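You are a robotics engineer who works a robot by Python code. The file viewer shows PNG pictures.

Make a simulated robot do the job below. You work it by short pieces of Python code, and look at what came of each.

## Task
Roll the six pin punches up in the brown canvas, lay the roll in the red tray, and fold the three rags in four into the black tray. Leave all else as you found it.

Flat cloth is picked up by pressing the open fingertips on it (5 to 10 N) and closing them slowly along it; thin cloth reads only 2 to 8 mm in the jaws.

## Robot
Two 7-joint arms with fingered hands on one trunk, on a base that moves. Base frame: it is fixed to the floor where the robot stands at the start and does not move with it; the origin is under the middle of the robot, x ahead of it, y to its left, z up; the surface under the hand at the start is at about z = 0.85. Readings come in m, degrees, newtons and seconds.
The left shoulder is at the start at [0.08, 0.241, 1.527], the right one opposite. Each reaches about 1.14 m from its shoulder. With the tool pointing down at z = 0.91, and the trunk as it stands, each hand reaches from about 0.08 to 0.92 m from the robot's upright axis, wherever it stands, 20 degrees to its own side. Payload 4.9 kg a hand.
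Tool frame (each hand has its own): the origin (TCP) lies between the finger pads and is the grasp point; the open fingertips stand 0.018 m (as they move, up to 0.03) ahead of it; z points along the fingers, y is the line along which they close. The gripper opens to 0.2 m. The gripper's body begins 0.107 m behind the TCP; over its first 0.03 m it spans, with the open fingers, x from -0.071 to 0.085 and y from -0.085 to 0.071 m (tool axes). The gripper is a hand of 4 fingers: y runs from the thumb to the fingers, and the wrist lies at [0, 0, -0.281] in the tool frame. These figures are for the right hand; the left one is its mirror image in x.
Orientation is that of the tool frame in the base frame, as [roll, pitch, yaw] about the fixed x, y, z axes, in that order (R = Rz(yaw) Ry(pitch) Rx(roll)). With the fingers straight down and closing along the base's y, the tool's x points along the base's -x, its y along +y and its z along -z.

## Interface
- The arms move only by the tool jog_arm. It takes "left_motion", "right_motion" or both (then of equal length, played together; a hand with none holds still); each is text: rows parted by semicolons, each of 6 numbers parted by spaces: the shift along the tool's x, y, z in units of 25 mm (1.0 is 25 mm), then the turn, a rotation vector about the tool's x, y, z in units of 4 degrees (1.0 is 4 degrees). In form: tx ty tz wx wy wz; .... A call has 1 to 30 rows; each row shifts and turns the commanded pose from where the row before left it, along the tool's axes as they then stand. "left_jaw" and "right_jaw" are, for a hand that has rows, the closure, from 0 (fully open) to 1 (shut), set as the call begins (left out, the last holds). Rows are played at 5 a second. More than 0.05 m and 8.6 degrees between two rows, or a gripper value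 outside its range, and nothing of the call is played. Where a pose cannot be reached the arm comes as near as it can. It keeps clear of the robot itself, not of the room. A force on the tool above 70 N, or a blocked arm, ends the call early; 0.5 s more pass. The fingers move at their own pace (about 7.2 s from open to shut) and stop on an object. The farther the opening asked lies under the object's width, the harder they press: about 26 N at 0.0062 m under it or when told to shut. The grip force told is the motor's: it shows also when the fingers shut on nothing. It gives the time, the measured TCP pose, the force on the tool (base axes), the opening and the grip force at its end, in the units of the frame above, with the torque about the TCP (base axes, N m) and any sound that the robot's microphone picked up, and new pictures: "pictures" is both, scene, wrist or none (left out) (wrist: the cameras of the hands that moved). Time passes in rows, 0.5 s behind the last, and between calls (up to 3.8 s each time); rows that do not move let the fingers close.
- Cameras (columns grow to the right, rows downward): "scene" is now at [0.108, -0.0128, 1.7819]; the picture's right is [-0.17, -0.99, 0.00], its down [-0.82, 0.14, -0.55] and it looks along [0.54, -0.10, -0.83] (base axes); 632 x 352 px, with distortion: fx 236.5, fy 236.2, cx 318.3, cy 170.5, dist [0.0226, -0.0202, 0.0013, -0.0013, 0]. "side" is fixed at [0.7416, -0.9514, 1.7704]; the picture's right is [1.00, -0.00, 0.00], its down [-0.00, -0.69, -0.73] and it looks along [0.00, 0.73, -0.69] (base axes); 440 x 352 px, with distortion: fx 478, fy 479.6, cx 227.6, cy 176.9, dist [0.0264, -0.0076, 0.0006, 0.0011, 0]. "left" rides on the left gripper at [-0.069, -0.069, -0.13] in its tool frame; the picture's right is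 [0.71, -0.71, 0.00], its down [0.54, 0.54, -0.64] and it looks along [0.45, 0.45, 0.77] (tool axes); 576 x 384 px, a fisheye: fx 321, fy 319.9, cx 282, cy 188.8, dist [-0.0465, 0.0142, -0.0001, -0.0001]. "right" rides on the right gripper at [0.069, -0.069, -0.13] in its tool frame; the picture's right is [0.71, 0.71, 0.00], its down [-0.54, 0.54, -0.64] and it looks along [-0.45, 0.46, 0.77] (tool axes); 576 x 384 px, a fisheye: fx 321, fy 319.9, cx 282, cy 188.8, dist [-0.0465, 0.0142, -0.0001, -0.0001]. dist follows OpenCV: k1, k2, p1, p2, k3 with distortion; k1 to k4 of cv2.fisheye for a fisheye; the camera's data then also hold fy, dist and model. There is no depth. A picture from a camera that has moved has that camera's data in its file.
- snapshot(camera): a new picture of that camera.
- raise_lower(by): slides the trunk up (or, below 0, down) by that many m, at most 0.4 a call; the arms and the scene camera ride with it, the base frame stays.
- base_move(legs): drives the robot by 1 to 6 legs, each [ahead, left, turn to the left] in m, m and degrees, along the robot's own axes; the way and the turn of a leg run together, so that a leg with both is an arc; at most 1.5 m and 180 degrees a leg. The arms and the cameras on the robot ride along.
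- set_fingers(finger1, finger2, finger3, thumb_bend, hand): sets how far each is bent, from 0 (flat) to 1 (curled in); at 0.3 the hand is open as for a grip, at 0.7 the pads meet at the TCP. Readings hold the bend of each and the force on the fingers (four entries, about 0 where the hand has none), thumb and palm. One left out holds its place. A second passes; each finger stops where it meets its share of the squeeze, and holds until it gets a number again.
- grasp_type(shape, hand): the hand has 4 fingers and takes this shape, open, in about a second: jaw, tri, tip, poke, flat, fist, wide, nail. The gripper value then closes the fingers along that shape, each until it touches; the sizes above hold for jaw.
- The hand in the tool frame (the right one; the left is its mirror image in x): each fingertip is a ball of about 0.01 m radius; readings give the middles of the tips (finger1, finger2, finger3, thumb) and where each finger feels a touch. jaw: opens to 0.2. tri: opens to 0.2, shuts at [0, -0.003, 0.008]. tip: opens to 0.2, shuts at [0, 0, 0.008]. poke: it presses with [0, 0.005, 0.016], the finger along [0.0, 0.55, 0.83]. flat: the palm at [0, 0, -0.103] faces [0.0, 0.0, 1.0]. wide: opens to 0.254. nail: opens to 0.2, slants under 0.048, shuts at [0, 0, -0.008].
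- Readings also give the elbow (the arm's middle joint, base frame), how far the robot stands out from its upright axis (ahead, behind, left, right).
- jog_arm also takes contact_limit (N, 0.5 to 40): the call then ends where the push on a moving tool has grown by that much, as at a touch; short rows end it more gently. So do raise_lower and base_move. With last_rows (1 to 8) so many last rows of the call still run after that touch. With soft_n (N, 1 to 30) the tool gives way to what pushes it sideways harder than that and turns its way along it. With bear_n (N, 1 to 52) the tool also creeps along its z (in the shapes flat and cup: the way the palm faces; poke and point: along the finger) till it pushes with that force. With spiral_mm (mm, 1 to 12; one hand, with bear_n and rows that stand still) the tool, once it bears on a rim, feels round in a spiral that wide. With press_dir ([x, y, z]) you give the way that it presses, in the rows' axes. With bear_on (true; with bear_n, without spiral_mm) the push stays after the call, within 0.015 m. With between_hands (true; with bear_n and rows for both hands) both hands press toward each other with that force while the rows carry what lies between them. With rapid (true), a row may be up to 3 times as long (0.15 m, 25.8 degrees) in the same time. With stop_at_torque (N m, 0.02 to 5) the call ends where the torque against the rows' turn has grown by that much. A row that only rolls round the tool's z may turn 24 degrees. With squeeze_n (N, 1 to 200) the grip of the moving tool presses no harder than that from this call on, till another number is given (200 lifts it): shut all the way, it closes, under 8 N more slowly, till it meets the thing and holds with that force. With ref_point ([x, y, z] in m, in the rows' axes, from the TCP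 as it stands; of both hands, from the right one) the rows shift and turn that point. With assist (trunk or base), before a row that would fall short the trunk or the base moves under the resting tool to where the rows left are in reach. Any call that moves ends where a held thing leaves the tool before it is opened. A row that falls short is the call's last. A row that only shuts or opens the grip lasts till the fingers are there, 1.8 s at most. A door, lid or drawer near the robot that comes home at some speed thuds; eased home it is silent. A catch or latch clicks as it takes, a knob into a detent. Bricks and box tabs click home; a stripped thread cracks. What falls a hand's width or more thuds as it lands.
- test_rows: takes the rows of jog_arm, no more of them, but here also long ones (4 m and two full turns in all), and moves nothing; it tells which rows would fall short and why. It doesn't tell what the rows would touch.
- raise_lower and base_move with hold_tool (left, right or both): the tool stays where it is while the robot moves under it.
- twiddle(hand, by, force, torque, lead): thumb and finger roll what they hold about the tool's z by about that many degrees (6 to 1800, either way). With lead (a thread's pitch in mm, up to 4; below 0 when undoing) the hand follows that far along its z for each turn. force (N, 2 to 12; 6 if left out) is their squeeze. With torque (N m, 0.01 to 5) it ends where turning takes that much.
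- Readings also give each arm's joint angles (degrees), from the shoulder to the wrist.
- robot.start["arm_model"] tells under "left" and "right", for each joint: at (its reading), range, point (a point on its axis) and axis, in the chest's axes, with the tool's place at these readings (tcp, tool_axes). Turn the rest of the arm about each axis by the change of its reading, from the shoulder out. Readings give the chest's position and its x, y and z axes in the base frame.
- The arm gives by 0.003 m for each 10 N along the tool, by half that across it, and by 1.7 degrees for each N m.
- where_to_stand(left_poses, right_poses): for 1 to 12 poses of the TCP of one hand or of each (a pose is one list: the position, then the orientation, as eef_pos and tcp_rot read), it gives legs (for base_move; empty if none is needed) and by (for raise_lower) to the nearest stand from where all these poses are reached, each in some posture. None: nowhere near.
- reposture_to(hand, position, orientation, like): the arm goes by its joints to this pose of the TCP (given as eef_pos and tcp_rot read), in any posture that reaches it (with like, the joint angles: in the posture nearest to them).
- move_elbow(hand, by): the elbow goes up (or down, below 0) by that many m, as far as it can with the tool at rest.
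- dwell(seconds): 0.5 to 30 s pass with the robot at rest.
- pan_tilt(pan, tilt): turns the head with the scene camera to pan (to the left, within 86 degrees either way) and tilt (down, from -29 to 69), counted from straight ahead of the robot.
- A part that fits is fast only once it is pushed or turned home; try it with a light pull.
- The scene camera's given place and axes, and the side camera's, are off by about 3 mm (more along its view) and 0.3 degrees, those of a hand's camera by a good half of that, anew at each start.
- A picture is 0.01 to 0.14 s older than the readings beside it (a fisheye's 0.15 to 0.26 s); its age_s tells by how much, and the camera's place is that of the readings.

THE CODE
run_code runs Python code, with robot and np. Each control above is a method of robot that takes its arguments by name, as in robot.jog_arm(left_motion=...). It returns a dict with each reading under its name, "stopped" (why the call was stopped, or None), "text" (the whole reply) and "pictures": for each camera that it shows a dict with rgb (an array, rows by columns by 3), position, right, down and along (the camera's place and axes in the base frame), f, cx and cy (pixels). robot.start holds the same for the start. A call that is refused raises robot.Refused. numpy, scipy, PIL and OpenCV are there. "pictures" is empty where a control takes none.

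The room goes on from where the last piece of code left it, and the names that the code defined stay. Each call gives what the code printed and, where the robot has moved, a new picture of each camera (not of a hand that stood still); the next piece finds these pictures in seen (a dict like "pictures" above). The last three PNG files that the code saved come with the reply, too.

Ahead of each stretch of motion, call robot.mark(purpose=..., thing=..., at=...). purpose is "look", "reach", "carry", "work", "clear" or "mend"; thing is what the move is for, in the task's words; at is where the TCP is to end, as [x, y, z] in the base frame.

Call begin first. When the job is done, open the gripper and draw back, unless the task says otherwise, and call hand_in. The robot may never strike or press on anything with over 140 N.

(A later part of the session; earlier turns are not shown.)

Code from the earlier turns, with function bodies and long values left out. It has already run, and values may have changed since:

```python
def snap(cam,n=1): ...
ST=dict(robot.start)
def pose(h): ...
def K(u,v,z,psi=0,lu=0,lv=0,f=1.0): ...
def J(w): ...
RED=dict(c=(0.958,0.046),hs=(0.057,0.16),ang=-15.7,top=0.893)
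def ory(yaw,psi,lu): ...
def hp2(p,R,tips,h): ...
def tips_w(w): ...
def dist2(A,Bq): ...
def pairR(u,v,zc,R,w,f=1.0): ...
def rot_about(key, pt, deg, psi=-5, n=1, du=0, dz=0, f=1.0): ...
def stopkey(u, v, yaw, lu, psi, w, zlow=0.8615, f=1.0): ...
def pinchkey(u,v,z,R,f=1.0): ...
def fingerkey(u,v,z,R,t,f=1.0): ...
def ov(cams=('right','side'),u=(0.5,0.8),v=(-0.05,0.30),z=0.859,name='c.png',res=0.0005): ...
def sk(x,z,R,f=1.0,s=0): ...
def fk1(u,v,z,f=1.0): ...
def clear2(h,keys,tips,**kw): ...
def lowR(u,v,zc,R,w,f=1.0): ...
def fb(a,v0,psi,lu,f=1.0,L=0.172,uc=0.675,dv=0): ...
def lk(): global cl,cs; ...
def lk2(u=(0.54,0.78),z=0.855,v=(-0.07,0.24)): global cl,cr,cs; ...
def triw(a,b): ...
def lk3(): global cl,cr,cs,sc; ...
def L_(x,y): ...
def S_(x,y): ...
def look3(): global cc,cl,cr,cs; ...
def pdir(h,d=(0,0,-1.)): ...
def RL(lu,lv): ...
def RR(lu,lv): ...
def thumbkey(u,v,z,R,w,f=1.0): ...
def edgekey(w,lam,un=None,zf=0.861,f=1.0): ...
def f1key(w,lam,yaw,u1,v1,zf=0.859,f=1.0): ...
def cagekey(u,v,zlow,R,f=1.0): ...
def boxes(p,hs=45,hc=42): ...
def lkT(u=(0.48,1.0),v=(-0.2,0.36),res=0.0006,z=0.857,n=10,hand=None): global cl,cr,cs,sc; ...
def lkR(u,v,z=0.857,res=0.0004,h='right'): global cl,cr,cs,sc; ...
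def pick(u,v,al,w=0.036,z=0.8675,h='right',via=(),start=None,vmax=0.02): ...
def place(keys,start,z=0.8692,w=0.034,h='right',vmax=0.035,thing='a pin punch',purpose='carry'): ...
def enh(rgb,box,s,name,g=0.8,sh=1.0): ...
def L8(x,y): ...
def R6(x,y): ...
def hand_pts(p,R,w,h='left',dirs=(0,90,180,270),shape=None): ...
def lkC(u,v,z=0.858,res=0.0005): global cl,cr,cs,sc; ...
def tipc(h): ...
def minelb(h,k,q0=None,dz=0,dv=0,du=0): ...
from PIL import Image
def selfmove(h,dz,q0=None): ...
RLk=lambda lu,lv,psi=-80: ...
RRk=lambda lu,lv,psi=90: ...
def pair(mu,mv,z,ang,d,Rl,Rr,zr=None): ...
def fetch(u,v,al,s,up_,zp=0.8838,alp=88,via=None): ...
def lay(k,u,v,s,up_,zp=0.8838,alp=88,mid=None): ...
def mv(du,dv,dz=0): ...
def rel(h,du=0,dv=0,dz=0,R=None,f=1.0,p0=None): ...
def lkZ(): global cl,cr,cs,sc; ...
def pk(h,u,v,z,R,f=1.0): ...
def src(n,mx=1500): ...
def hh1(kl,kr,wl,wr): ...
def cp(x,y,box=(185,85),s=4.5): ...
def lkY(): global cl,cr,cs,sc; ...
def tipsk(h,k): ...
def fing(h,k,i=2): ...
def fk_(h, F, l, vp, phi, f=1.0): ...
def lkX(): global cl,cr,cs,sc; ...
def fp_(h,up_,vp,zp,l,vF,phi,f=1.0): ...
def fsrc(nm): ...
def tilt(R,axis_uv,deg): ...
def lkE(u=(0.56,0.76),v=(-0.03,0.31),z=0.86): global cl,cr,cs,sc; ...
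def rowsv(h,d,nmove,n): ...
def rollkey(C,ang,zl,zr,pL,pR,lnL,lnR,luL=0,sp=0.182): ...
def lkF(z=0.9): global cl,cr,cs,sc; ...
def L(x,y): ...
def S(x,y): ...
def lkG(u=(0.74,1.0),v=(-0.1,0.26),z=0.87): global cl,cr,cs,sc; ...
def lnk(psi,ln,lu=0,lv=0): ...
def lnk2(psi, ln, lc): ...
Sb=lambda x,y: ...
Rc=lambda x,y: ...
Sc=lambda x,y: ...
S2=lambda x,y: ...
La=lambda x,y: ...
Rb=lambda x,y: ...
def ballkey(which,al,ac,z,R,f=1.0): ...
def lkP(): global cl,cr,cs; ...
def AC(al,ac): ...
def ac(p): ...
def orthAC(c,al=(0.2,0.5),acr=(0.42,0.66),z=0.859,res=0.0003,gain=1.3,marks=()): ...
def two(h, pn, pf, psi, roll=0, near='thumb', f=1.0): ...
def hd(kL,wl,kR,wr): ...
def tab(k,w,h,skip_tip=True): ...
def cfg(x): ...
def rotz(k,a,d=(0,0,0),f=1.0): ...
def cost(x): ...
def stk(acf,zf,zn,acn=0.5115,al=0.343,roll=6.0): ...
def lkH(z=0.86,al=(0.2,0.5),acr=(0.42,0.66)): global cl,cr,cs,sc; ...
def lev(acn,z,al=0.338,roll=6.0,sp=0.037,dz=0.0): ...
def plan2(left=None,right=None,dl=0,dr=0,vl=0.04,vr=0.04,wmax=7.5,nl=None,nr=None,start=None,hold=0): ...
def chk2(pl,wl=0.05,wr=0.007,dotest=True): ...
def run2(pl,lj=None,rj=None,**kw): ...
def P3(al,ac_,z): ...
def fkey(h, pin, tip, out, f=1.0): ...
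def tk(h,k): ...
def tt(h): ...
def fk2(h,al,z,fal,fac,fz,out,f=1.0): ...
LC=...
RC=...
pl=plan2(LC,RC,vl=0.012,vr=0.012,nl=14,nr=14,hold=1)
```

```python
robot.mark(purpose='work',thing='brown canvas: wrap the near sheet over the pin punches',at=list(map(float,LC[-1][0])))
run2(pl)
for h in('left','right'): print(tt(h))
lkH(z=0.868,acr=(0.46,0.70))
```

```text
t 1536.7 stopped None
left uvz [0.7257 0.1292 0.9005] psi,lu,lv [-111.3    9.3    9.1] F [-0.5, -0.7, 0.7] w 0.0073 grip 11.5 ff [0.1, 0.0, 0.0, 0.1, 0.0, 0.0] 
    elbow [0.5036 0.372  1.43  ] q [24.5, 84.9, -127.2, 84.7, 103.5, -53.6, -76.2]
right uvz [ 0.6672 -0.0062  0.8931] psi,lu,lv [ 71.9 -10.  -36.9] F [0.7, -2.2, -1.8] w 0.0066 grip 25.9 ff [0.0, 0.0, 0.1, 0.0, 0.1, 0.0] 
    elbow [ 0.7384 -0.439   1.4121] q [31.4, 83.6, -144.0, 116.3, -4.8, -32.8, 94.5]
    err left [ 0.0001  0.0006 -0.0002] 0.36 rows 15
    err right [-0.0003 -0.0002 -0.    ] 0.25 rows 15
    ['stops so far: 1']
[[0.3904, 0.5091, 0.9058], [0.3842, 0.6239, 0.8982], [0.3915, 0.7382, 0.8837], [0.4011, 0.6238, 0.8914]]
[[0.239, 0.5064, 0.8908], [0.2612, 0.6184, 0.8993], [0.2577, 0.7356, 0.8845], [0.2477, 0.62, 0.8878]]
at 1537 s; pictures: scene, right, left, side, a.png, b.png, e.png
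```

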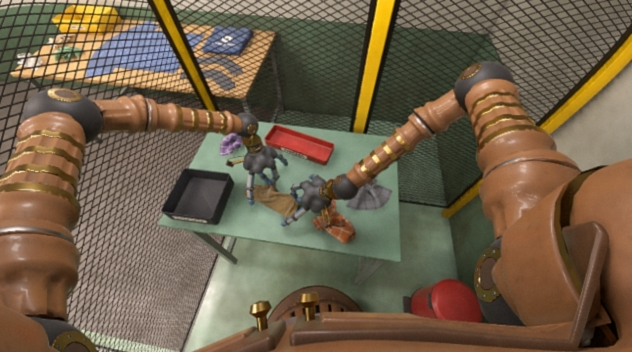

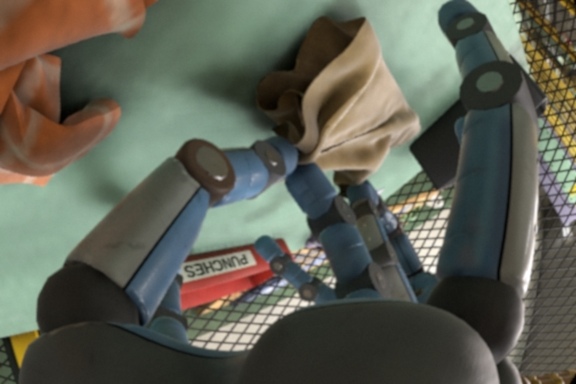

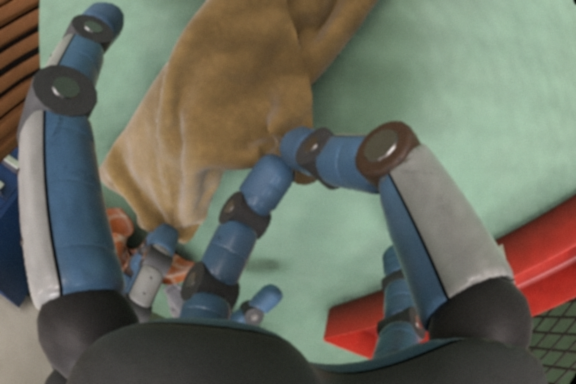

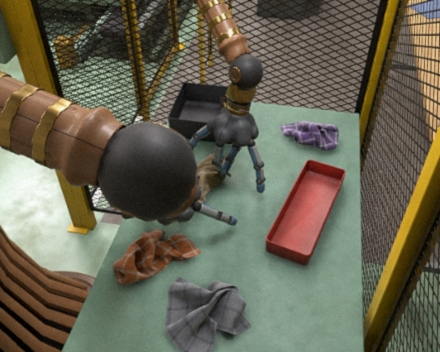

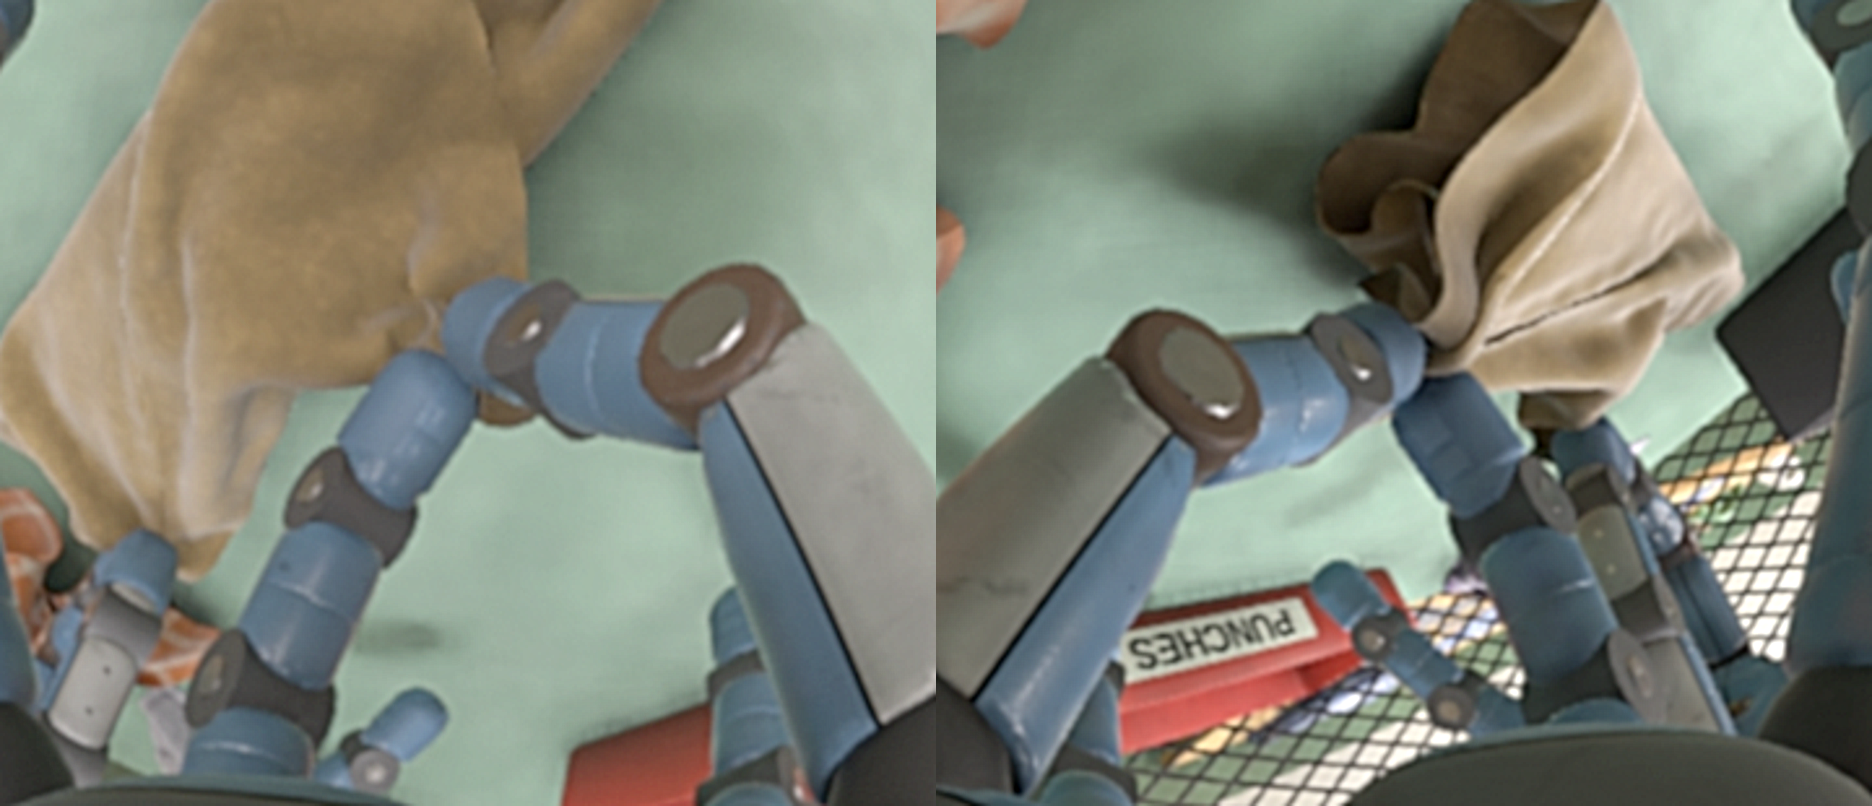

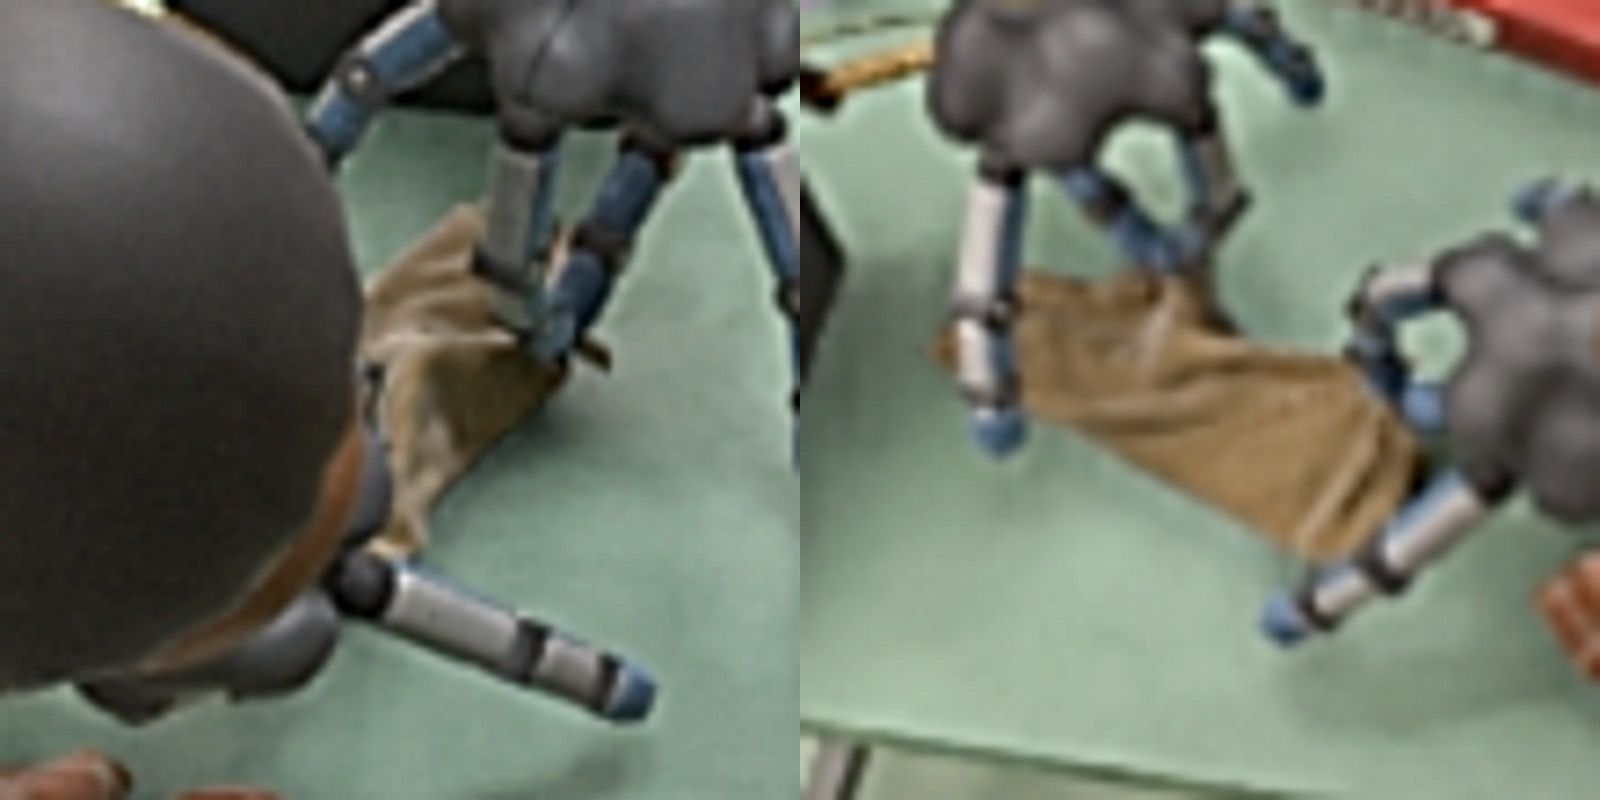

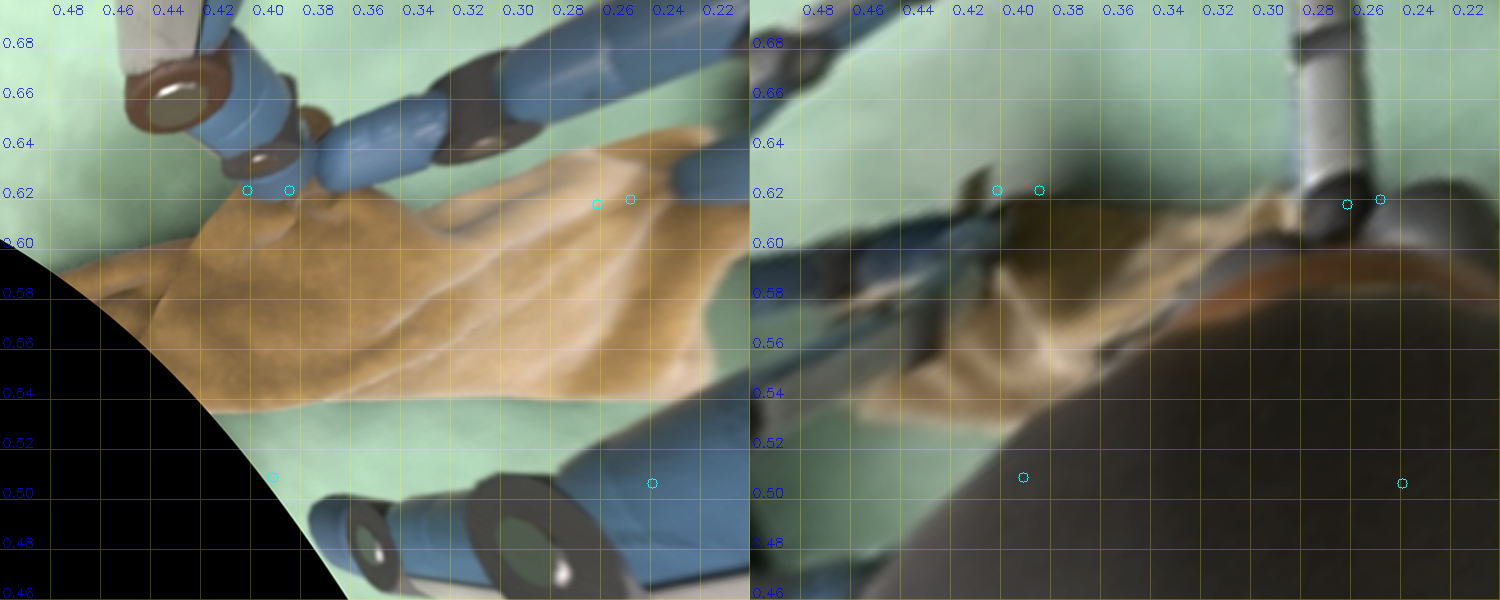

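```python
LC=[fkey('left',(0.402,0.630,0.890),(0.40,0.886),10),fkey('left',(0.408,0.632,0.872),(0.408,0.874),6,0.6)]
RC=[fkey('right',(0.251,0.626,0.888),(0.252,0.886),34),fkey('right',(0.249,0.629,0.877),(0.249,0.879),28,0.6)]
pl=plan2(LC,RC,vl=0.006,vr=0.006,nl=8,nr=8,hold=1);chk2(pl,0.007,0.007,dotest=False)
run2(pl)
for h in('left','right'): print(tt(h))
lkH(z=0.865,acr=(0.46,0.70))
```

```text
hand-hand [55, 57, 59, 59, 58, 57, 57, 57, 57, 57]
left black,red,table,lf,bf [ 70.1  24.9   6.  298.4 245.2] [8 8 8 3 8]
   elbow v 0.371 0.375 q [  24.   85. -131.   87.   93.  -45.  -68.]
right black,red,table,lf,bf [245.6  46.5   4.  521.6 310. ] [0 7 7 0 7]
   elbow v -0.431 -0.35 q [  20.   89. -147.  115.   11.  -36.   94.]
t 1539.0 stopped None
left uvz [0.7383 0.14   0.8781] psi,lu,lv [-111.6    0.9    6.4] F [-0.6, -1.0, 0.9] w 0.0073 grip 11.7 ff [0.1, 0.0, 0.0, 0.1, 0.0, 0.0] 
    elbow [0.4947 0.3816 1.421 ] q [26.1, 83.6, -128.5, 88.1, 89.7, -47.4, -67.3]
right uvz [ 0.6741 -0.0143  0.8787] psi,lu,lv [ 71.9 -11.6 -25.4] F [1.0, -1.0, 0.0] w 0.0066 grip 26.3 ff [0.1, 0.0, 0.0, 0.1, 0.0, 0.1] 
    elbow [ 0.7416 -0.412   1.411 ] q [28.1, 83.1, -140.4, 115.3, 17.9, -40.0, 76.4]
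    err left [ 0.0001 -0.0002  0.0005] 0.37 rows 10
    err right [0.0002 0.0005 0.0003] 0.16 rows 10
    ['stops so far: 1']
[[0.4048, 0.517, 0.8696], [0.3991, 0.6319, 0.875], [0.4076, 0.747, 0.8749], [0.4166, 0.6324, 0.87]]
[[0.2357, 0.5165, 0.8663], [0.2572, 0.6278, 0.8816], [0.2492, 0.7457, 0.8791], [0.2419, 0.6302, 0.8729]]
at 1539 s; pictures: scene, right, left, side, a.png, b.png, e.png
```

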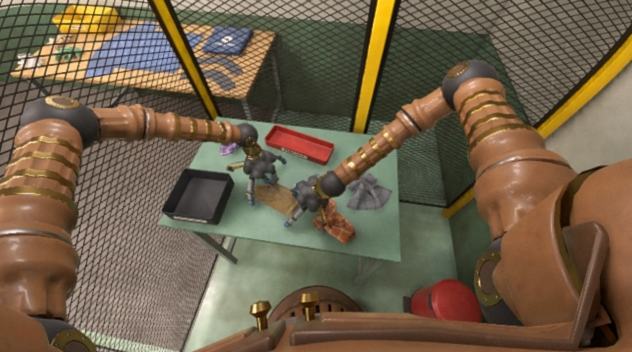

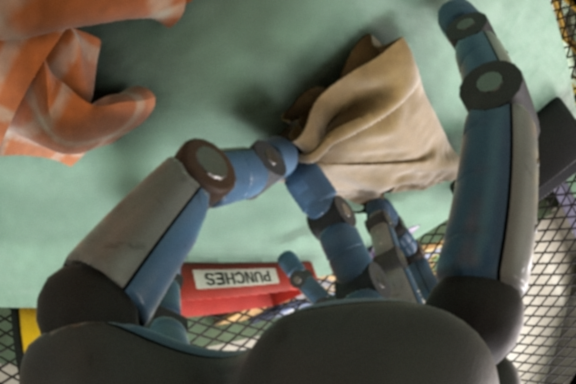

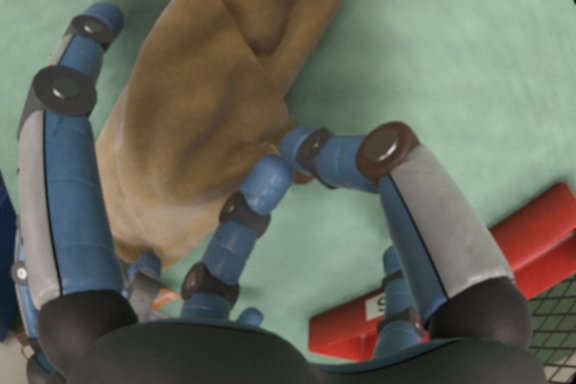

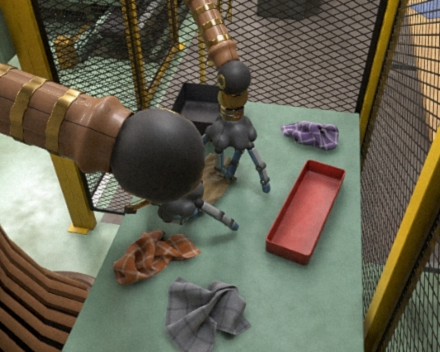

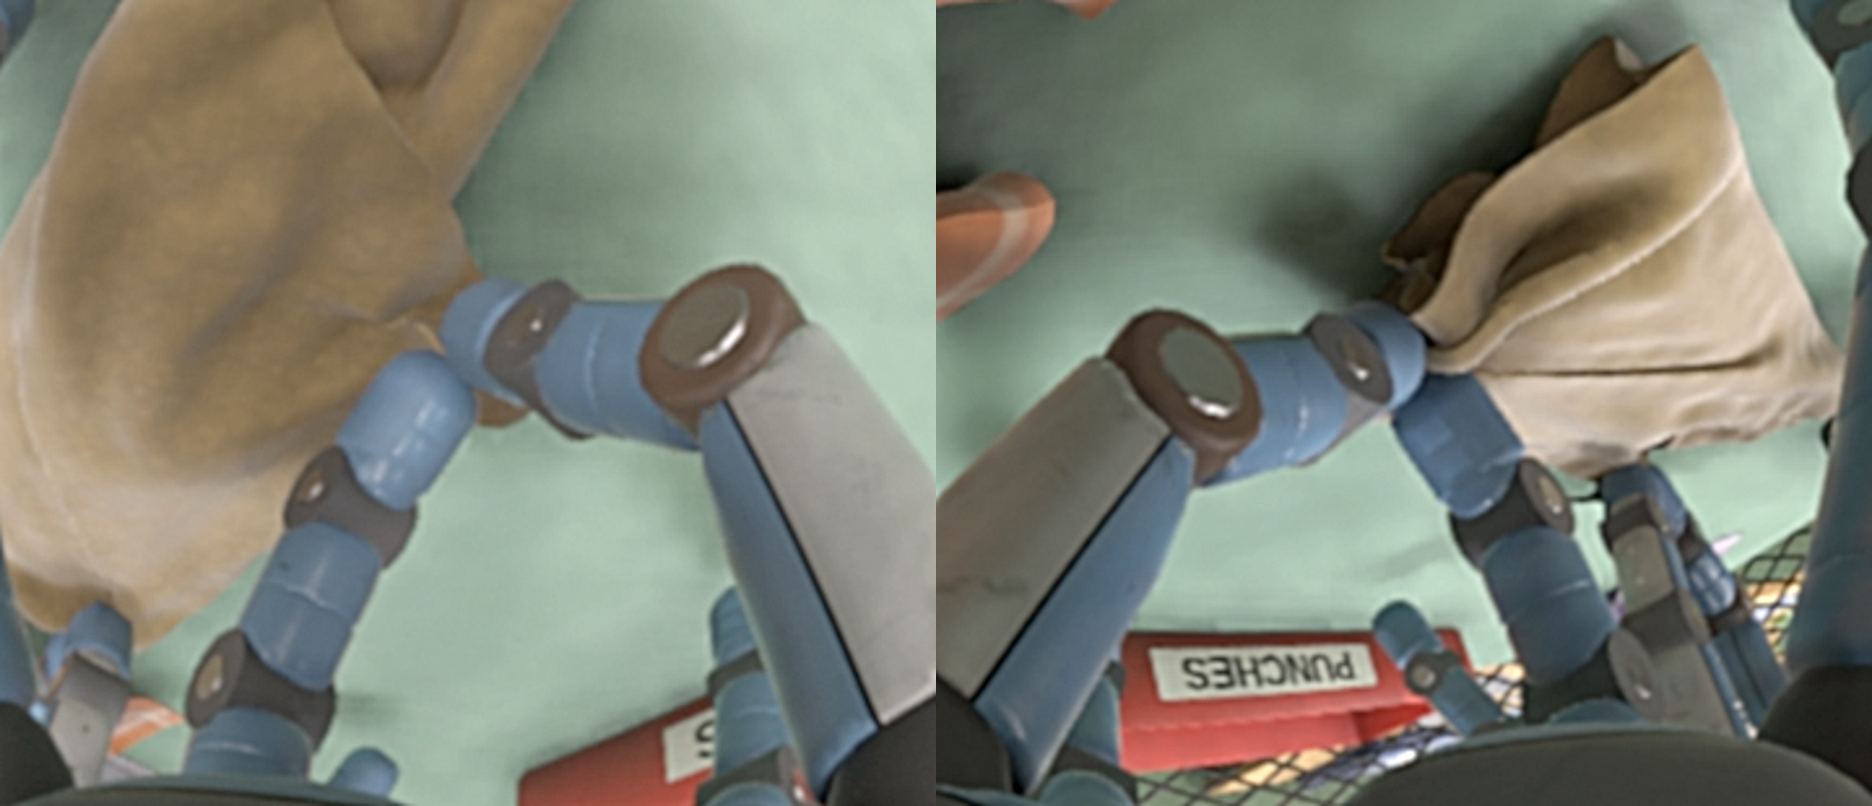

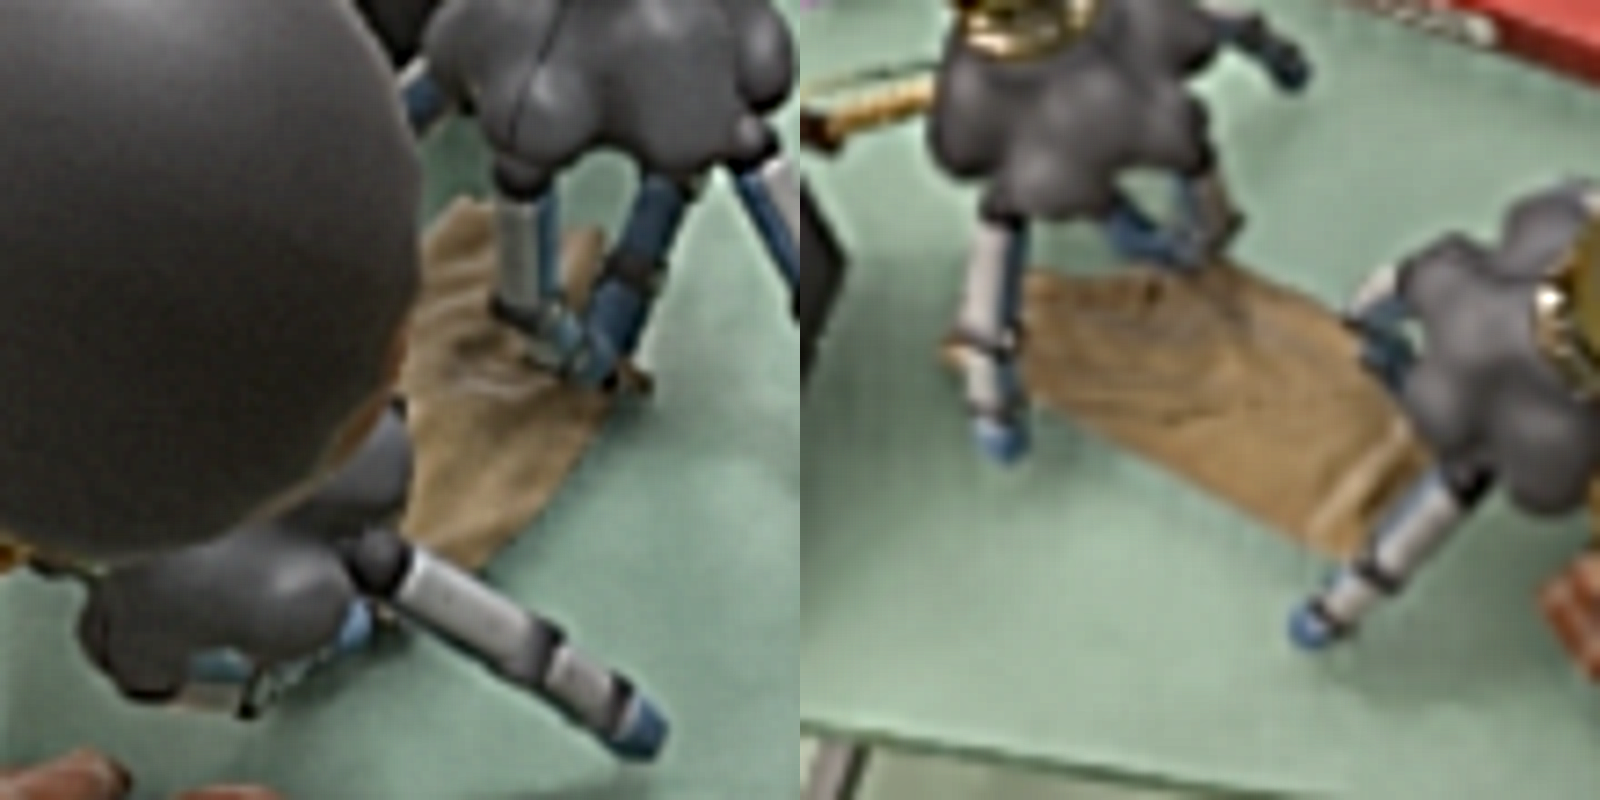

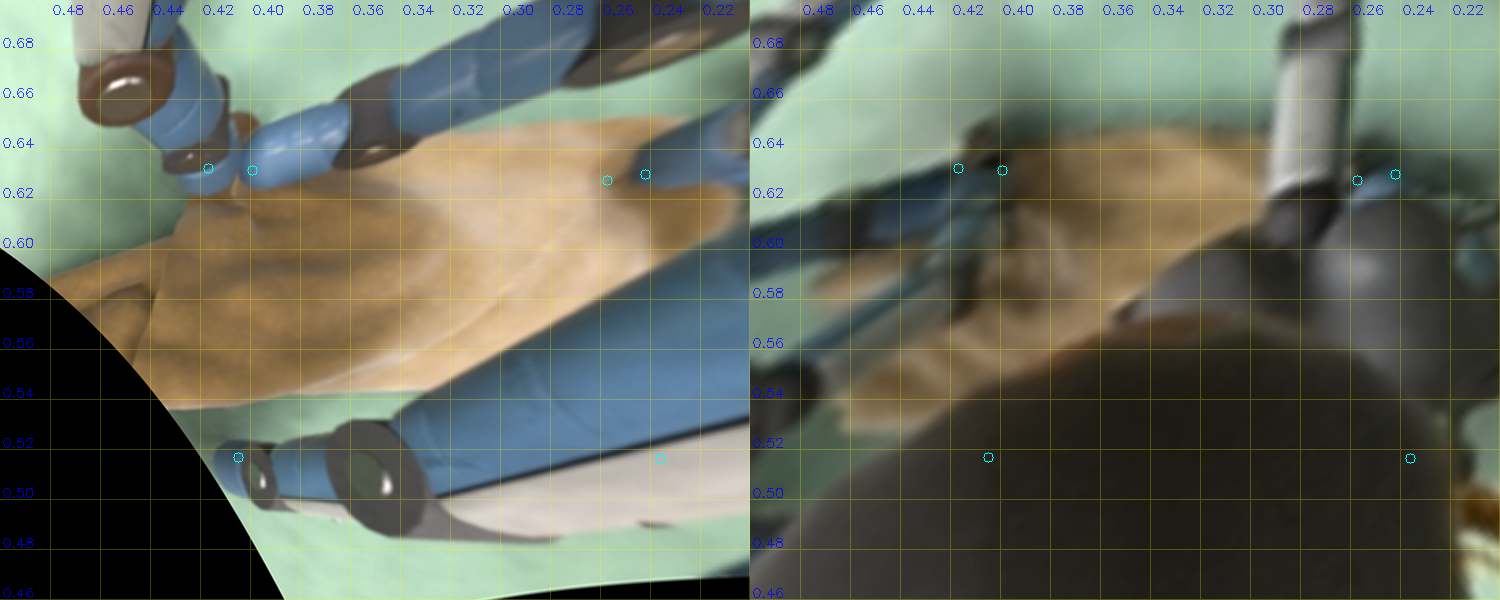

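```python
pL=pose('left');pR=pose('right')
kl=[(pL[0]+[0,0,0.002],pL[1],0.05),(pL[0]+[0,0,0.03],pL[1],0.6),K(*AC(0.44,0.585),0.975,-75,0,0)]
kr=[(pR[0]+[0,0,0.002],pR[1],0.05),(pR[0]+[0,0,0.03],pR[1],0.6),K(*AC(0.235,0.59),0.955,55,-3,-8)]
pl=plan2(kl[1:],kr[1:],dl=4,dr=4,vl=0.025,vr=0.025,nl=10,nr=10);chk2(pl,0.035,0.035)
robot.mark(purpose='clear',thing='brown canvas',at=list(map(float,kl[-1][0])))
run2(pl,lj=J(0.04),rj=J(0.062))
lkH(z=0.862,acr=(0.46,0.70))
```

```text
hand-hand [41, 41, 41, 41, 41, 41, 42, 45, 47, 51, 55, 61, 67, 69]
left black,red,table,lf,bf [ 64.1  24.8  17.4 297.5 245.2] [10  0  0  8  6]
   elbow v 0.38 0.416 q [  31.   95. -128.  101.   88.  -52.  -24.]
right black,red,table,lf,bf [206.8  46.5   0.1 476.3 309.9] [13  0  0 13  0]
   elbow v -0.41 -0.311 q [  15.   97. -135.  117.   63.  -43.   76.]
every row is in reach
t 1543.2 stopped None
left uvz [0.7073 0.1891 0.9752] psi,lu,lv [-75.1  -0.2  -0.1] F [0.2, -1.4, -0.6] w 0.0416 grip 0.1 ff [0.0, 0.0, 0.0, 0.0, 0.0, 0.1] 
    elbow [0.4701 0.4168 1.516 ] q [31.5, 95.6, -127.9, 102.8, 86.4, -51.8, -22.4]
right uvz [ 0.6348 -0.0031  0.9549] psi,lu,lv [55.1 -3.2 -7.9] F [-0.5, -1.4, -0.4] w 0.063 grip 0.0 ff [0.1, 0.1, 0.1, 0.0, 0.0, 0.1] 
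    elbow [ 0.7524 -0.3481  1.48  ] q [20.6, 91.1, -129.1, 118.0, 61.1, -50.8, 71.7]
    err left [-0.      0.0006  0.0002] 0.24 rows 14
    err right [-0.0003  0.0004 -0.0001] 0.23 rows 14
    ['stops so far: 1']
at 1543 s; pictures: scene, right, left, side, a.png, b.png, e.png
```

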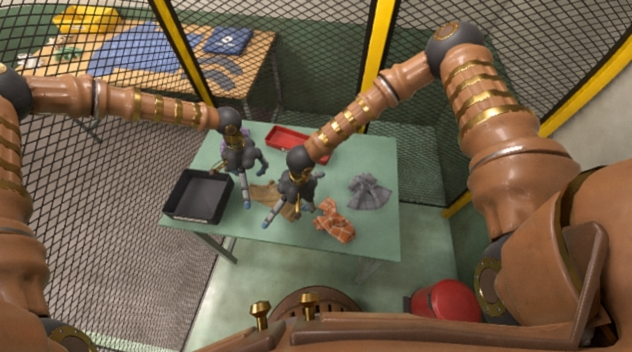

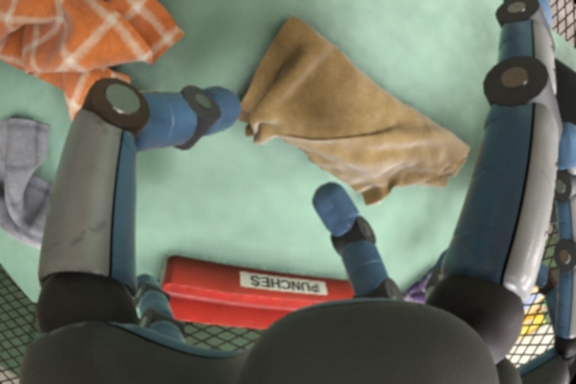

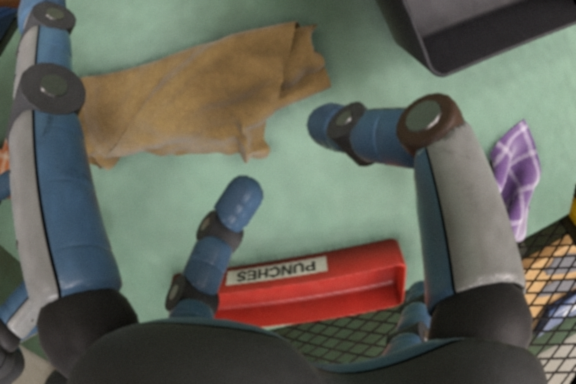

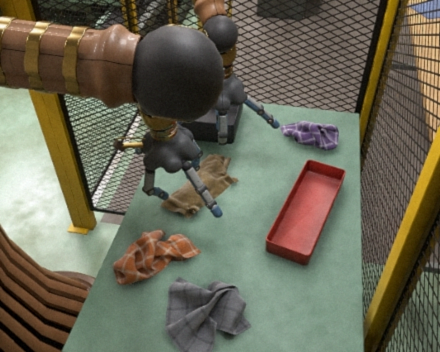

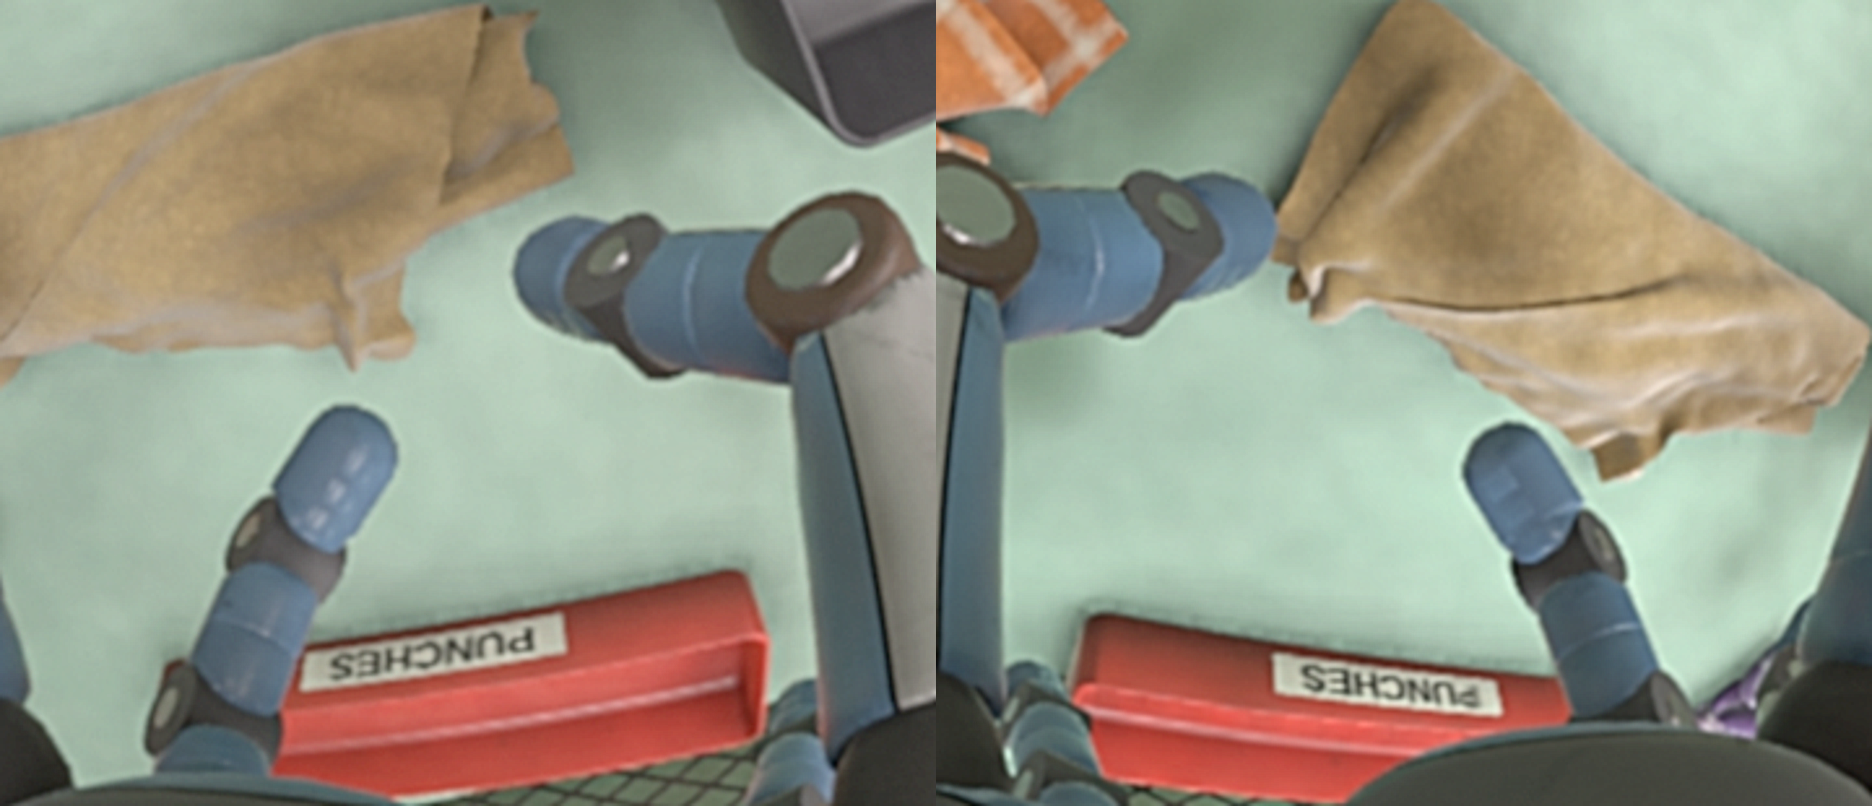

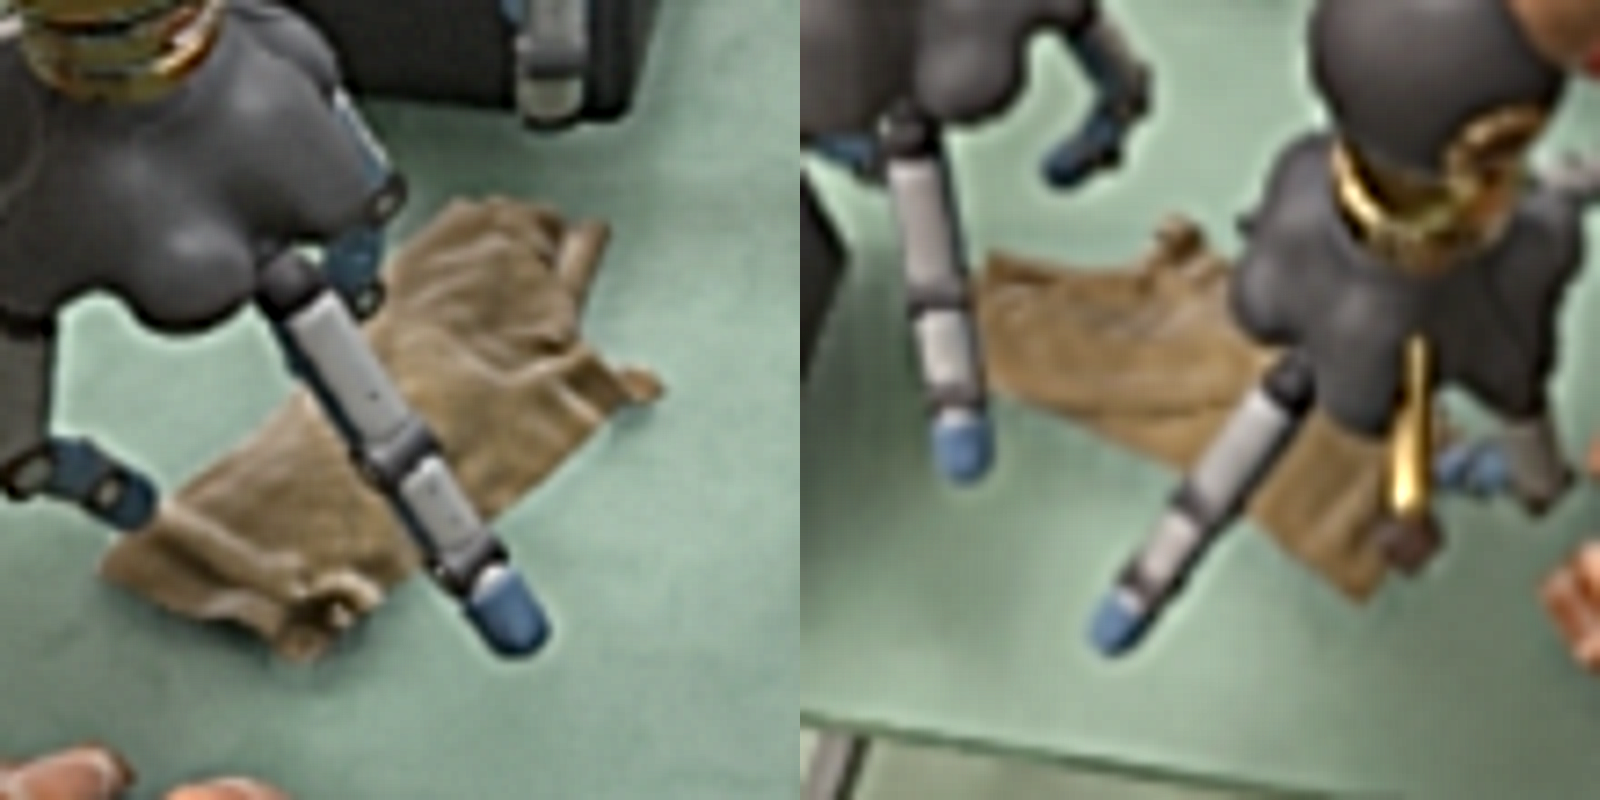

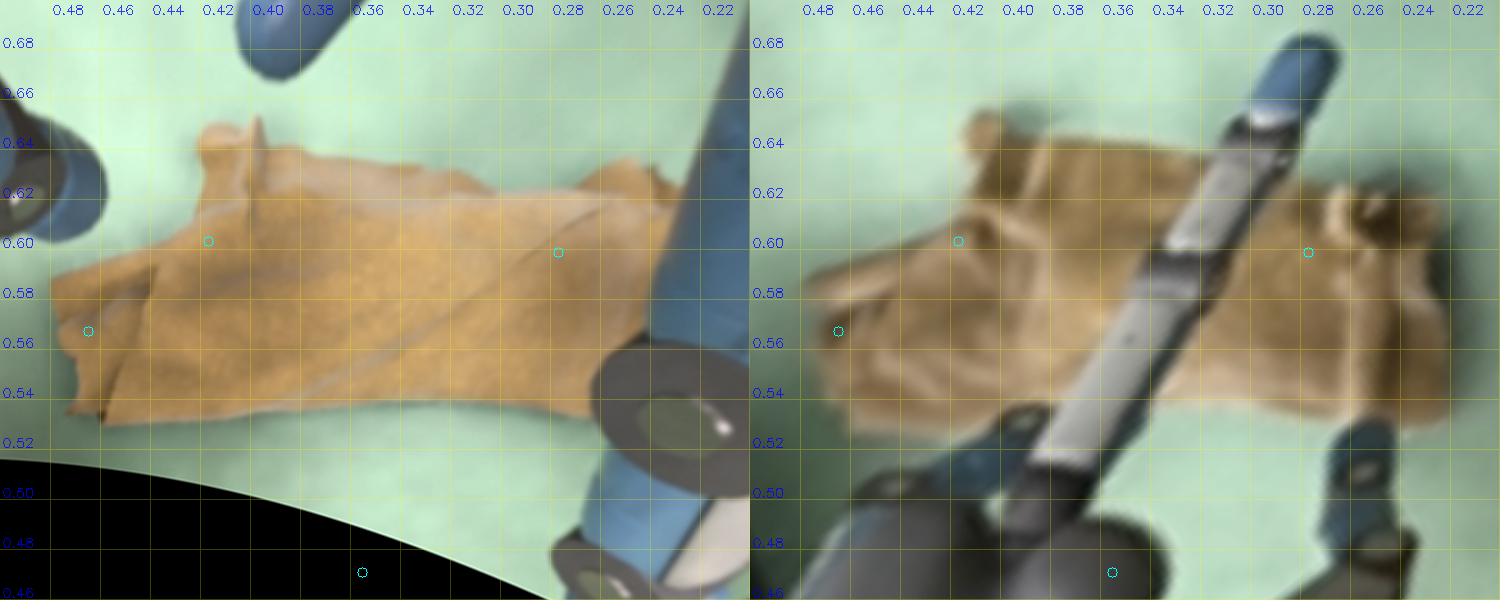

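```python
cl=snap('left',16);cr=snap('right',16);cs=snap('side',20);sc=snap('scene',30)
A_=(0.19,0.5);C_=(0.5,0.68)
Image.fromarray(np.vstack([np.hstack([orthAC(cl,A_,C_,0.858,0.00032,1.4),orthAC(cr,A_,C_,0.858,0.00032,1.1)]),np.hstack([orthAC(cs,A_,C_,0.858,0.00032,1.3),orthAC(sc,A_,C_,0.858,0.00032,1.3)])])).save('a.png')
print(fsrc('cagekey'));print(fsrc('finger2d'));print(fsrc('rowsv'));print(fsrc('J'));print(RED)
```

```text
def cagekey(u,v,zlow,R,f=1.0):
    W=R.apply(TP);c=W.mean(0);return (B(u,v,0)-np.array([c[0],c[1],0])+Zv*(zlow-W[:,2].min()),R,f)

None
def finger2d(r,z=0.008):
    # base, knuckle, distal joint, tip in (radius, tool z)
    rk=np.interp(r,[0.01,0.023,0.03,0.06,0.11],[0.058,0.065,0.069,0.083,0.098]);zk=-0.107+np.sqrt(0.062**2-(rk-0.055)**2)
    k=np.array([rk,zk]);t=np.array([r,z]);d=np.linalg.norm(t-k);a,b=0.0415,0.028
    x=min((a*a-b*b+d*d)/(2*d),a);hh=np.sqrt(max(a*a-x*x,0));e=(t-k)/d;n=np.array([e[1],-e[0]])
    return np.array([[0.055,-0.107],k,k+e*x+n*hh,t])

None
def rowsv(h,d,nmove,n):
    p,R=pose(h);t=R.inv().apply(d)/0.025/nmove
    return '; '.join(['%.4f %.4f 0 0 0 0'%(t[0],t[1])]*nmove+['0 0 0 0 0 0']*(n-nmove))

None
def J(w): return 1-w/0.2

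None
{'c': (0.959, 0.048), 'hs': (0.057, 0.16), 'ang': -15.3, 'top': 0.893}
at 1543 s; pictures: a.png
```

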